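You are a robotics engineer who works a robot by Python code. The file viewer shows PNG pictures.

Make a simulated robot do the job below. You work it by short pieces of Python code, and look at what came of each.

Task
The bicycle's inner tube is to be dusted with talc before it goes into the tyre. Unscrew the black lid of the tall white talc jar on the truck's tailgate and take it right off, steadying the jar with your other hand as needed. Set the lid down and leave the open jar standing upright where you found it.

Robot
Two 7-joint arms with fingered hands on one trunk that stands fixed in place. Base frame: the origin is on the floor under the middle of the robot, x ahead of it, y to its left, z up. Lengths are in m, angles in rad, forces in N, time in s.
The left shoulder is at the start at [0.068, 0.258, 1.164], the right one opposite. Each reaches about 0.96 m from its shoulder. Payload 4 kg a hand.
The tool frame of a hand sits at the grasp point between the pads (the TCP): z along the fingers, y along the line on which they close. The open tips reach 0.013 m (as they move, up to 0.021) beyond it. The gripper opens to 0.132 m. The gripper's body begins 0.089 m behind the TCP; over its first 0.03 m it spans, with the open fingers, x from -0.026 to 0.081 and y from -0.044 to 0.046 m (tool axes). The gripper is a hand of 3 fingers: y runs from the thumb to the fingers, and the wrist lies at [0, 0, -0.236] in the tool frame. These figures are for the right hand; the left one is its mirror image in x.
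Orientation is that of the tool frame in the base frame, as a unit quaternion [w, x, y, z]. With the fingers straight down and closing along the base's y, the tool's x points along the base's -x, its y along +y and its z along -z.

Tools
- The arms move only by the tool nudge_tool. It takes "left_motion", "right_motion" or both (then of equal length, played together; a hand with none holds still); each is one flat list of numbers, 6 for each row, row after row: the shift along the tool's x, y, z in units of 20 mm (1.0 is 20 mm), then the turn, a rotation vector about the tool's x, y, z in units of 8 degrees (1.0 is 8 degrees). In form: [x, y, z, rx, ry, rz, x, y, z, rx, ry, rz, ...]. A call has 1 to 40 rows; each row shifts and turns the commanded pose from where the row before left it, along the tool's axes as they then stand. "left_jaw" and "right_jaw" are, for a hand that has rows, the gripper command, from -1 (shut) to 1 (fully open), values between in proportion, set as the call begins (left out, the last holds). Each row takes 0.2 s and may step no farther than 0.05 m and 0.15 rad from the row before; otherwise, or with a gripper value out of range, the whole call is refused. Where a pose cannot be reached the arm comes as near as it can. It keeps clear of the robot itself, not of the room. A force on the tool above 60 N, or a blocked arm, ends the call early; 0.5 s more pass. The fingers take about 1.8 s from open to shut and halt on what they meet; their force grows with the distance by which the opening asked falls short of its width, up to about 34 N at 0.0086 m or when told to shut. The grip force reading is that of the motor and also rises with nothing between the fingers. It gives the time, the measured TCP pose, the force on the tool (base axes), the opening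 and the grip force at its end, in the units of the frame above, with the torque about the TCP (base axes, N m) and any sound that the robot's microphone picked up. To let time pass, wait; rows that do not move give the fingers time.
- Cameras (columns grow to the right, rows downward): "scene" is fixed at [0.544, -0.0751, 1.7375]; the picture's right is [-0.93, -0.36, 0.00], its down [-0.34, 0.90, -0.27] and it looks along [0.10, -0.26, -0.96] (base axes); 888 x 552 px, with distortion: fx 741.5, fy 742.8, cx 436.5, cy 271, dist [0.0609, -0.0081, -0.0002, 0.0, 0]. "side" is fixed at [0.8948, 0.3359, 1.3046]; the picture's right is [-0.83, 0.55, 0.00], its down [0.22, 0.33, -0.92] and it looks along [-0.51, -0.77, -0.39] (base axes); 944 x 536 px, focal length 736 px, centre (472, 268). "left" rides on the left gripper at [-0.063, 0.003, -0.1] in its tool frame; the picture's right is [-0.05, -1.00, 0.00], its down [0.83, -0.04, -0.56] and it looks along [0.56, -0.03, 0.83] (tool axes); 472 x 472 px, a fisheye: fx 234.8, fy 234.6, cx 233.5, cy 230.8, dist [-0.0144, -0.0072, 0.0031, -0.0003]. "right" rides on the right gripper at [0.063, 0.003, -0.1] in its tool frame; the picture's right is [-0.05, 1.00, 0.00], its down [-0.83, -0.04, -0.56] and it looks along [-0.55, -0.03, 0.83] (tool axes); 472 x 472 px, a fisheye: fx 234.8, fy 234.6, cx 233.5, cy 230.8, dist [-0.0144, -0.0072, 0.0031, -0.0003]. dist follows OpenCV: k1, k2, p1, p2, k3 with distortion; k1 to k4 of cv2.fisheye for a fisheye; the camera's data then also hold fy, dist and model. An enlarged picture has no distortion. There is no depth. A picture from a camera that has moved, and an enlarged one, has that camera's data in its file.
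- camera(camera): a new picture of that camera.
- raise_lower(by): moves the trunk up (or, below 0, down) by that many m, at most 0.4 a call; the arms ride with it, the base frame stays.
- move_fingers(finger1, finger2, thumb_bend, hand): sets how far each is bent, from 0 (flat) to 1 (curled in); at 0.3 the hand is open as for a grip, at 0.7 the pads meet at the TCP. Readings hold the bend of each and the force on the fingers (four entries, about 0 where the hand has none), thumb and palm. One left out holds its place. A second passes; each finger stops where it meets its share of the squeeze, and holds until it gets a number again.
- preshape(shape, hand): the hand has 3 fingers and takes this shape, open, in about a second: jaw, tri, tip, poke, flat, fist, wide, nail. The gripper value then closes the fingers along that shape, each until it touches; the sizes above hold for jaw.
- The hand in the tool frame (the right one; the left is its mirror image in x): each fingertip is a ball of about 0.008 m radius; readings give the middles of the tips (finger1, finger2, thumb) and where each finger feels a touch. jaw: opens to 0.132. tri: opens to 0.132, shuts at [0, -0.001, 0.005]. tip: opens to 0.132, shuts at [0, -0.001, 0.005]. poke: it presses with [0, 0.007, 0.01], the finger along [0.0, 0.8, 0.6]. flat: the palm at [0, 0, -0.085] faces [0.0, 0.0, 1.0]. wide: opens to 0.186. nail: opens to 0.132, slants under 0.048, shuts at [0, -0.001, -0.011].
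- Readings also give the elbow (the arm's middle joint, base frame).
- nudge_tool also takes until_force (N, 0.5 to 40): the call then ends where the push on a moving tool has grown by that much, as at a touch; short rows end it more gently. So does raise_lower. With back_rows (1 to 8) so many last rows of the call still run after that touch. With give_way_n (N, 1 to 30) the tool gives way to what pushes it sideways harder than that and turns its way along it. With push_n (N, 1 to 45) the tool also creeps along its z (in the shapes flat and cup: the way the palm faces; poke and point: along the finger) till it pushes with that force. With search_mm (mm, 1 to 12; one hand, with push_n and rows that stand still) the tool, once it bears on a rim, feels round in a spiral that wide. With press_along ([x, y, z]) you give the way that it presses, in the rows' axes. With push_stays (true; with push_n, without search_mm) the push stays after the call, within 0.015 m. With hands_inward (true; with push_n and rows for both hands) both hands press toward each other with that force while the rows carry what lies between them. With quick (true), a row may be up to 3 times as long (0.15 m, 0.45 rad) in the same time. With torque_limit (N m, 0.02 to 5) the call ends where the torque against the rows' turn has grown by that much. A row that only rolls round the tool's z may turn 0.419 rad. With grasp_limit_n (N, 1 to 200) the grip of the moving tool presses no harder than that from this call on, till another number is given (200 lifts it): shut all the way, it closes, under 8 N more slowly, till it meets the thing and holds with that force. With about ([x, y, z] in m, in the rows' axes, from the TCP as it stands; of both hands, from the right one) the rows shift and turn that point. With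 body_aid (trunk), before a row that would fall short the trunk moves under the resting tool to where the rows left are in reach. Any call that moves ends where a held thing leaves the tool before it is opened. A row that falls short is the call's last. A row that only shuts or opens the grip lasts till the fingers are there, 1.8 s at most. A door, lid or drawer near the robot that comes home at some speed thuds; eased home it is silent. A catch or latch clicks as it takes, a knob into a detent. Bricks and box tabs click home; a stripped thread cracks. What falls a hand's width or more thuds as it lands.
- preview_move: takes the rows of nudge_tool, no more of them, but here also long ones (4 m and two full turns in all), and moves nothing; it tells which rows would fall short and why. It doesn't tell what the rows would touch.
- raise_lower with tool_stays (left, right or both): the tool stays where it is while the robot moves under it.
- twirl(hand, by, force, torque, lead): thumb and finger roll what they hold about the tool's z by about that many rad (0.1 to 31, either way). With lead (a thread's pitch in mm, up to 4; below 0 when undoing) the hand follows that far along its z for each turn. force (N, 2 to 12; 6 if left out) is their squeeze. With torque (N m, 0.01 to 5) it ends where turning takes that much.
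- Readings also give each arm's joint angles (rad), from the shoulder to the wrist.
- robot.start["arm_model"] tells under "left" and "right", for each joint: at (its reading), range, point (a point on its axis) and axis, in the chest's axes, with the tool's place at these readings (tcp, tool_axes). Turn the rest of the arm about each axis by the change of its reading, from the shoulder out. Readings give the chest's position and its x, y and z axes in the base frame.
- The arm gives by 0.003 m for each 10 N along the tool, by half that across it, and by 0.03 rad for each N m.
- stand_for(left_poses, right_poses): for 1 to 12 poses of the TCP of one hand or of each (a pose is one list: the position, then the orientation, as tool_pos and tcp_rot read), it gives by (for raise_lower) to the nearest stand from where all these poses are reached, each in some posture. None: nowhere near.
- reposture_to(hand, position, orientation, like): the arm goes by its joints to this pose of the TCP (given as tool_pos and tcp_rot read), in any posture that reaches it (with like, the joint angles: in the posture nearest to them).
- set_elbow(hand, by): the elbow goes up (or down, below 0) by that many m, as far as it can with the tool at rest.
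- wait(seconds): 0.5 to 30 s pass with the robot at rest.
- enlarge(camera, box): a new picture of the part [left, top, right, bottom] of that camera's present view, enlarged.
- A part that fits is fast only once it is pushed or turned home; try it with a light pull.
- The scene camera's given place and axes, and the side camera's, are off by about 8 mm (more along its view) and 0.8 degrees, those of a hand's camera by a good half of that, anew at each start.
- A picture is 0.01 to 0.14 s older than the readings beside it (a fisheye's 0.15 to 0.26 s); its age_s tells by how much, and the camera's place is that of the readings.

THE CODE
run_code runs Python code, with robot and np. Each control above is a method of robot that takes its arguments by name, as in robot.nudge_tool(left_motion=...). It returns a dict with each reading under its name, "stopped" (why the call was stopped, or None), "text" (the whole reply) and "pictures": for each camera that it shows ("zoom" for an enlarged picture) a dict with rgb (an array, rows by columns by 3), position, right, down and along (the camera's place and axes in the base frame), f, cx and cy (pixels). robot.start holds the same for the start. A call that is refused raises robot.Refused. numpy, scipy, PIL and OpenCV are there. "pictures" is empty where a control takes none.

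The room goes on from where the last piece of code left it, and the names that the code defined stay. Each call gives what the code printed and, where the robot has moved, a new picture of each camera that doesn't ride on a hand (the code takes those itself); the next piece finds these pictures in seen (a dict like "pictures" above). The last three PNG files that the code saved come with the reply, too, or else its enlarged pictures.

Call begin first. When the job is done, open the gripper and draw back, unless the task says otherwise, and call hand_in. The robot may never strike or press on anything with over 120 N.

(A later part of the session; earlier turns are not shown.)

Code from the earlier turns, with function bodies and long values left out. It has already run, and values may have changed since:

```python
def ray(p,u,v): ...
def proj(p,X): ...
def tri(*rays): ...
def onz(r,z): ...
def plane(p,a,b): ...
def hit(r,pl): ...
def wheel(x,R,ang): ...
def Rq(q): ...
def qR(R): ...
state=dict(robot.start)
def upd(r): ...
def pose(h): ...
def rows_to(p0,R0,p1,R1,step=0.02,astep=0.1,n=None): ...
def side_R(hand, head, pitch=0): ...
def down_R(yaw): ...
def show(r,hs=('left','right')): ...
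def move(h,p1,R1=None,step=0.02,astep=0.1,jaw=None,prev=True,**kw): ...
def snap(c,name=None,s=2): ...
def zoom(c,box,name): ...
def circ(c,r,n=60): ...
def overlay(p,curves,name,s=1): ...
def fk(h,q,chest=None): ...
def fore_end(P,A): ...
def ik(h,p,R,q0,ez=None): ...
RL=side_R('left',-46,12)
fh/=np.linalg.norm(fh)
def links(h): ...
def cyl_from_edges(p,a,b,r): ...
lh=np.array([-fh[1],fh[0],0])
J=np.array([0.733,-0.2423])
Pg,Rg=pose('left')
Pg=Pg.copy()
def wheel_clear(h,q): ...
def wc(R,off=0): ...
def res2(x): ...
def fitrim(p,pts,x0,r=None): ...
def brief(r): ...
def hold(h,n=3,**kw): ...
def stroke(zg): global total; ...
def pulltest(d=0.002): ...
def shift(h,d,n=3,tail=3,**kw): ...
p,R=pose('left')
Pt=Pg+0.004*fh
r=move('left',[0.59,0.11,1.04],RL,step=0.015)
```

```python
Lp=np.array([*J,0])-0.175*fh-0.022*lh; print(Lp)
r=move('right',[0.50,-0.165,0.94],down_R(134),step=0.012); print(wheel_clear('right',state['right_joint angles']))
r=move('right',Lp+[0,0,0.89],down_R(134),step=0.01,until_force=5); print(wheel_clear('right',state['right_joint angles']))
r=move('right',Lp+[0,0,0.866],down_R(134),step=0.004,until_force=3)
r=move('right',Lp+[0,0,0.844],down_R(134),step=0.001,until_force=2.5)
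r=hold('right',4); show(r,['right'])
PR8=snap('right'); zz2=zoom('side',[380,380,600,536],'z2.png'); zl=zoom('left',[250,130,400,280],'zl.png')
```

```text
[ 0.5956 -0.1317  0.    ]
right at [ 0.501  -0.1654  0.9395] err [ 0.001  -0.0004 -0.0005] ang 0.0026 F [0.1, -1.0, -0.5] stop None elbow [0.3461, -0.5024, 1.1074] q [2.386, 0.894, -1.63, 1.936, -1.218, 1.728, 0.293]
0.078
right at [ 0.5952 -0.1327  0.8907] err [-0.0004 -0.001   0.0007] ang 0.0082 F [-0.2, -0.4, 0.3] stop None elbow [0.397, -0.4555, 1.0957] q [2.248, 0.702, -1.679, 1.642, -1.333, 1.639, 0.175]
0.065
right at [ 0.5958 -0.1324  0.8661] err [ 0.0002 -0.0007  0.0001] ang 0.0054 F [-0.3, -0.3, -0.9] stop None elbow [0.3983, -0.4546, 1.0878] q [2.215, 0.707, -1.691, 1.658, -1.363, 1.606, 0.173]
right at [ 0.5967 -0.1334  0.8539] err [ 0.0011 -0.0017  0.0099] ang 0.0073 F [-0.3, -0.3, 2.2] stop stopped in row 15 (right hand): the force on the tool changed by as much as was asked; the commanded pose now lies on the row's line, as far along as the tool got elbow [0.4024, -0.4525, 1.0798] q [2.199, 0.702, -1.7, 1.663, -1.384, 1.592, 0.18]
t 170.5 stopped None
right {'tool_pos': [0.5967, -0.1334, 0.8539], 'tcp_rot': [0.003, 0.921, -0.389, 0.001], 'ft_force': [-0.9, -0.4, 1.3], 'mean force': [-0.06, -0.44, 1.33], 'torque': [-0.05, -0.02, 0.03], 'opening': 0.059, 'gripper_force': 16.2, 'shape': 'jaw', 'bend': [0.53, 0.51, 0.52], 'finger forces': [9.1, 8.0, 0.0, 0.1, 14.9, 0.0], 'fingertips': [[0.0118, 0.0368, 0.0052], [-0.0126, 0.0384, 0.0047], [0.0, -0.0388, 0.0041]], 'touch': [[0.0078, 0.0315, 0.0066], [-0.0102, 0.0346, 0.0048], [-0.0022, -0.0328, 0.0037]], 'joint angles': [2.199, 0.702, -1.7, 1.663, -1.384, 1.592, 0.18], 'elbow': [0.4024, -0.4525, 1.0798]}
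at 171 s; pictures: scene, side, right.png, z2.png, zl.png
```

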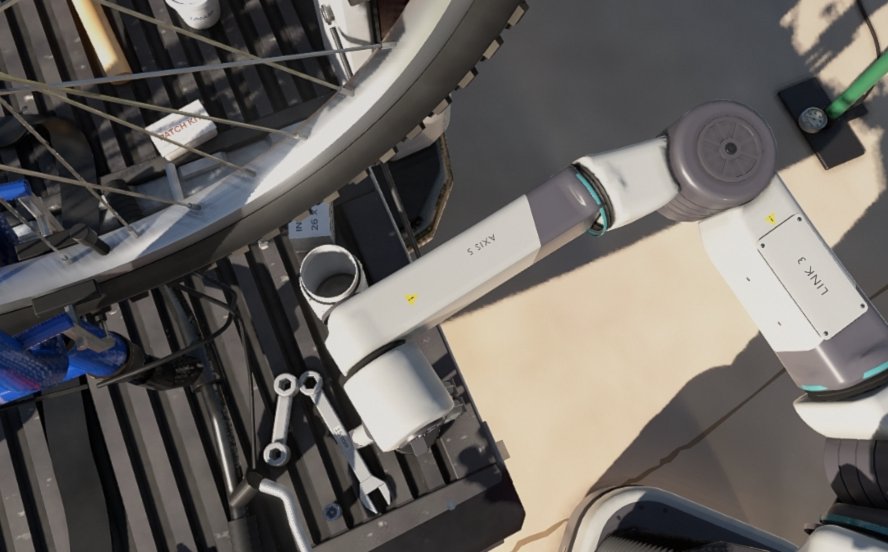

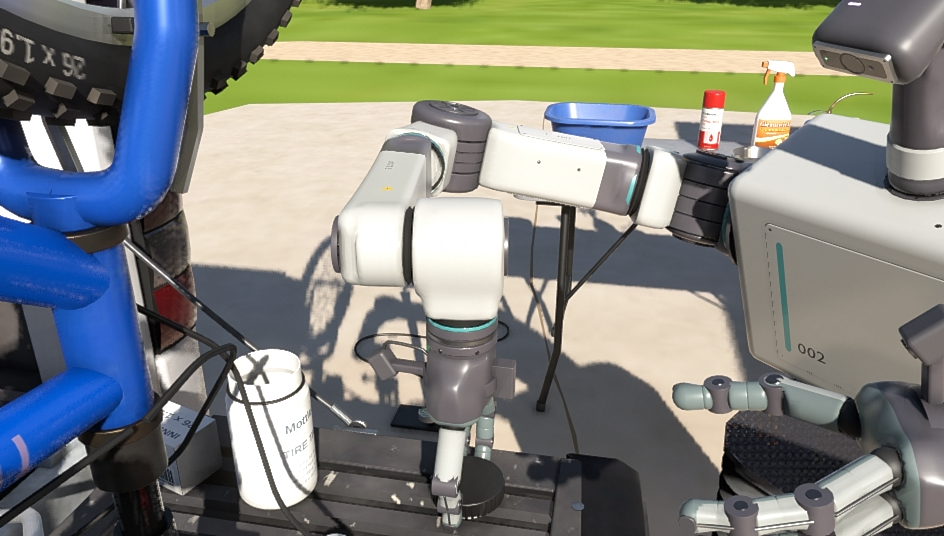

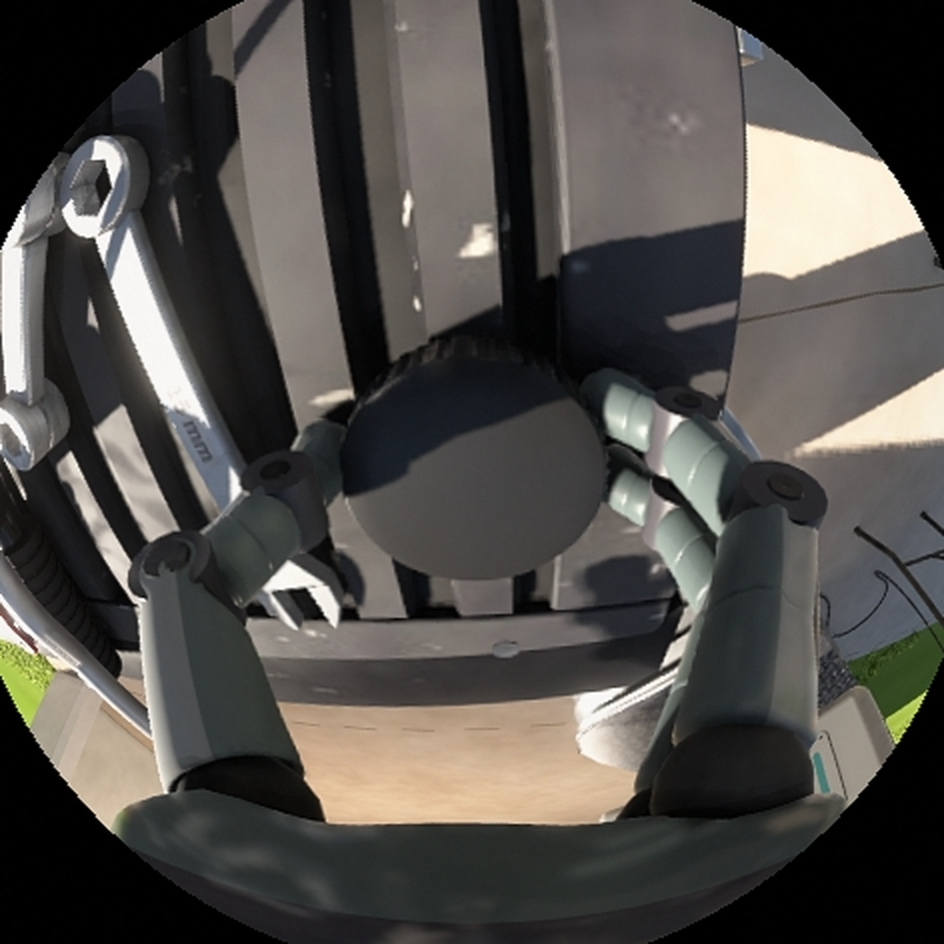

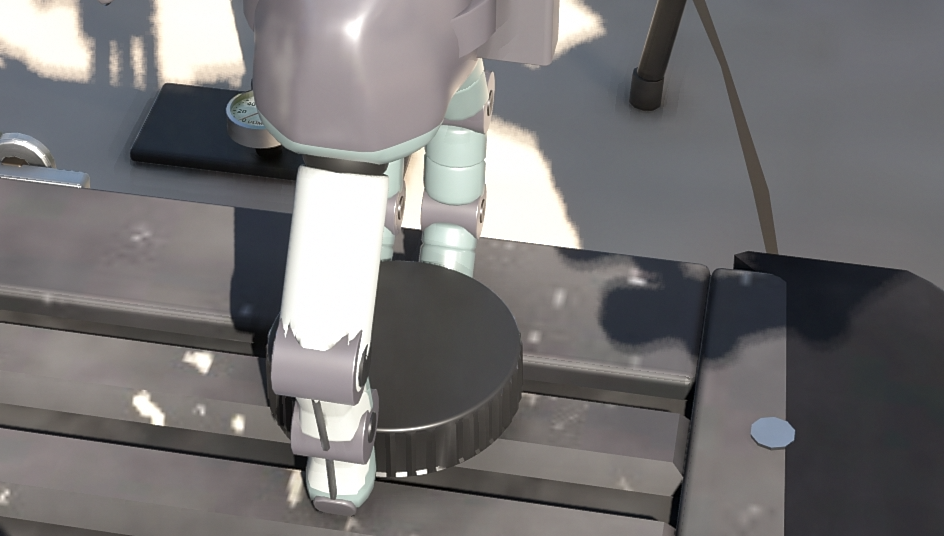

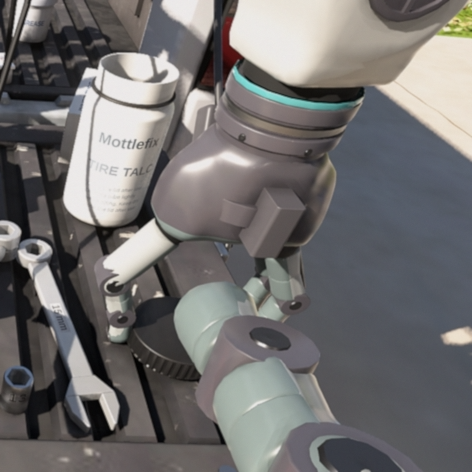

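```python
r=hold('right',4,right_jaw=-1,grasp_limit_n=3); print(r['right_mean force'],r['right_gripper_force'])
r=hold('right',4,right_jaw=0.15); print(r['right_mean force'],r['right_opening'],r['stopped']); print([l for l in r['text'].splitlines() if not l.startswith(('left','right'))])
r=move('right',Lp+[0,0,0.90],down_R(134),step=0.006,until_force=5)
r=move('right',[0.49,-0.18,0.96],down_R(134),step=0.012,jaw=1.0,grasp_limit_n=200)
r=move('right',[0.44,-0.30,1.0],down_R(134),step=0.012); print(wheel_clear('right',state['right_joint angles']))
r=upd(robot.nudge_tool(left_motion=[0]*12,left_jaw=1.0))
r=upd(robot.wait(seconds=2)); show(r)
F1=zoom('scene',[240,170,440,370],'z1.png'); F2=zoom('side',[150,320,560,536],'z2.png'); F3=zoom('scene',[180,300,560,552],'z3.png')
```

```text
[0.14, 0.12, 1.65] 2.8
[0.05, 0.28, 1.52] 0.0731 None
['t: 173.7', 'trunk travel left (down, up): [-0.078, 0.383]', 'chest position: [0.0984, 0.0006, 1.029]', 'chest axes: [[0.9292, -0.0003, -0.3695], [0.0, 1.0, -0.0007], [0.3695, 0.0006, 0.9292]]']
right at [ 0.5957 -0.1311  0.8583] err [ 0.0001  0.0006 -0.0417] ang 0.0073 F [0.1, 0.6, -0.6] stop stopped in row 2 (right hand): the held thing left the tool; the commanded pose is now the measured one elbow [0.4004, -0.452, 1.0842] q [2.203, 0.7, -1.695, 1.66, -1.379, 1.6, 0.18]
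right at [ 0.4902 -0.1798  0.9596] err [ 0.0002  0.0002 -0.0004] ang 0.0033 F [-0.4, 0.0, 0.0] stop None elbow [0.3351, -0.5133, 1.1097] q [2.382, 0.937, -1.58, 1.951, -1.203, 1.784, 0.283]
right at [ 0.44   -0.3007  1.0007] err [ 0.     -0.0007  0.0007] ang 0.0022 F [0.2, -0.4, 0.0] stop None elbow [0.236, -0.5758, 1.0774] q [2.431, 1.288, -1.489, 2.042, -1.178, 1.988, 0.077]
0.106
t 184.0 stopped None
left {'tool_pos': [0.5891, 0.1086, 1.0365], 'tcp_rot': [0.579, 0.305, 0.715, -0.246], 'ft_force': [0.0, -0.1, -0.3], 'mean force': [0.03, 0.07, -0.05], 'torque': [0.04, 0.0, 0.0], 'opening': 0.1317, 'gripper_force': 0.0, 'shape': 'jaw', 'bend': [0.3, 0.3, 0.3], 'finger forces': [0.0, 0.0, 0.0, 0.0, 0.0, 0.1], 'fingertips': [[-0.0114, 0.0743, 0.0056], [0.0123, 0.0747, 0.0049], [-0.0002, -0.0743, 0.004]], 'joint angles': [1.634, 1.351, -0.974, 2.276, -1.688, 0.49, -1.319], 'elbow': [0.2292, 0.5858, 1.0016]}
right {'tool_pos': [0.44, -0.3006, 1.0007], 'tcp_rot': [0.0, 0.92, -0.391, -0.001], 'ft_force': [0.4, 0.3, -0.5], 'mean force': [-0.19, 0.1, -0.08], 'torque': [-0.03, 0.01, -0.01], 'opening': 0.1315, 'gripper_force': 0.0, 'shape': 'jaw', 'bend': [0.3, 0.3, 0.3], 'finger forces': [0.0, 0.1, 0.0, 0.0, 0.0, 0.1], 'fingertips': [[0.0118, 0.0735, 0.0046], [-0.0125, 0.0738, 0.0044], [0.0004, -0.0744, 0.004]], 'joint angles': [2.431, 1.288, -1.489, 2.042, -1.178, 1.988, 0.077], 'elbow': [0.236, -0.5758, 1.0774]}
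at 184 s; pictures: scene, side, z1.png, z2.png, z3.png
```

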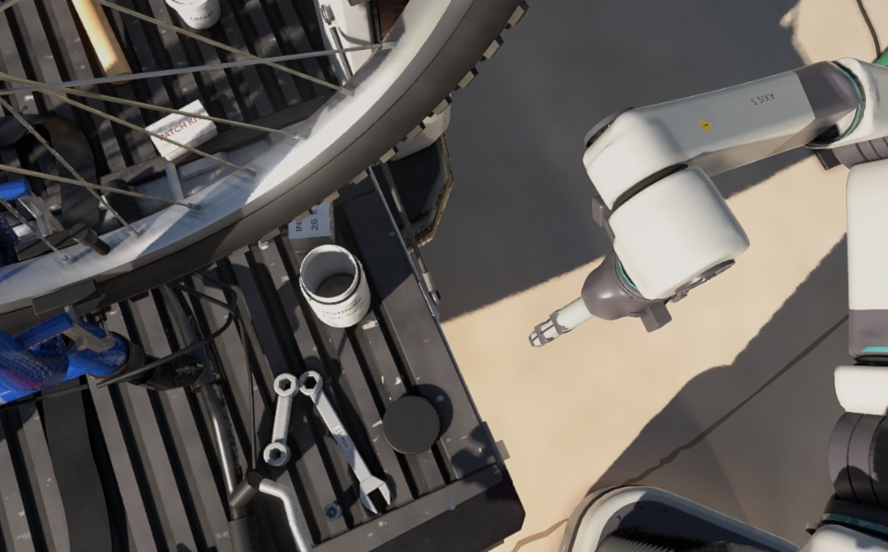

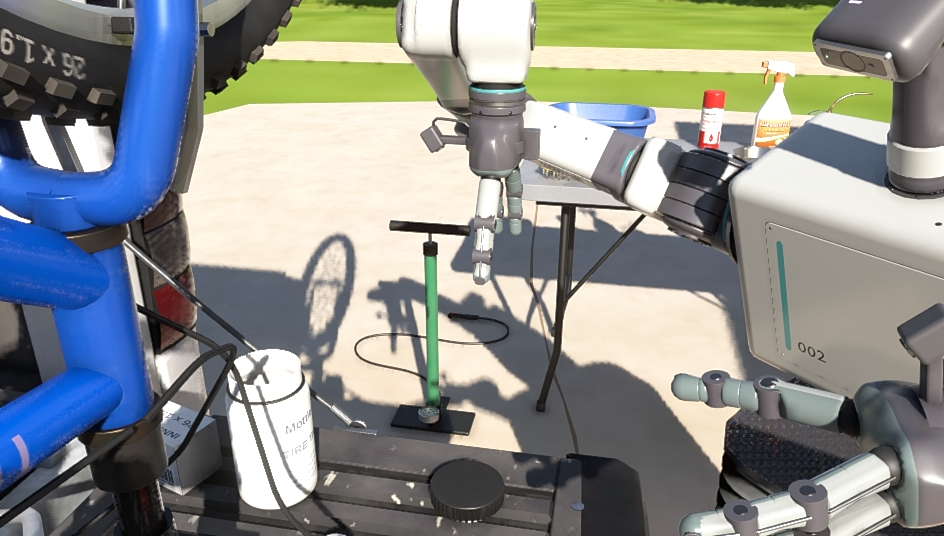

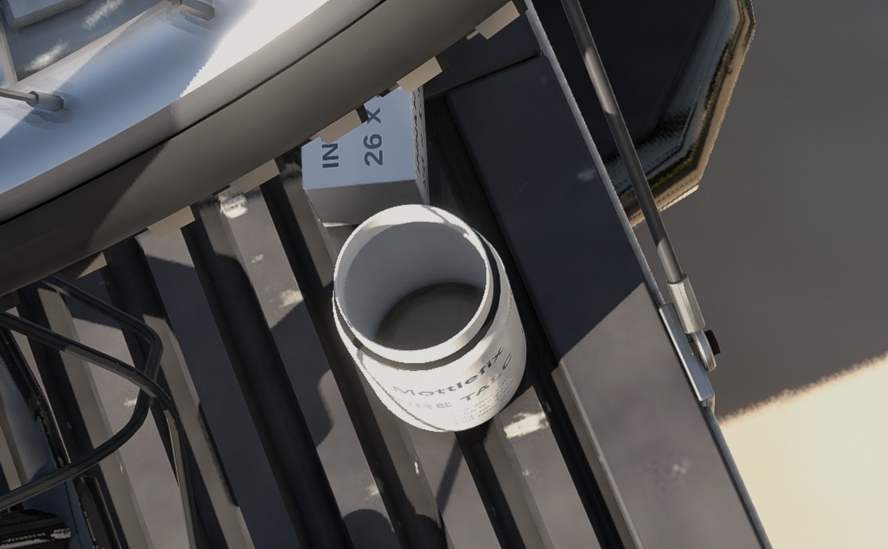

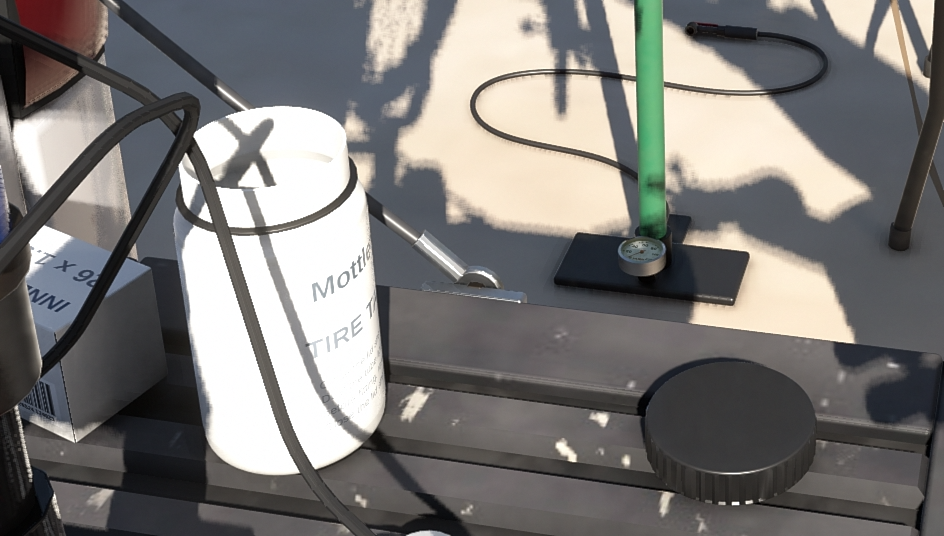

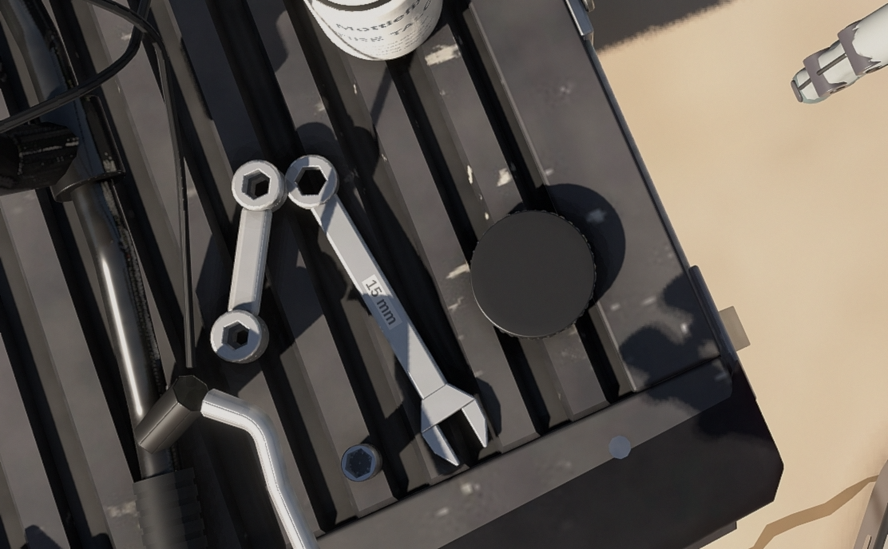

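Request:
hand_in()

```text
Handed in.
```

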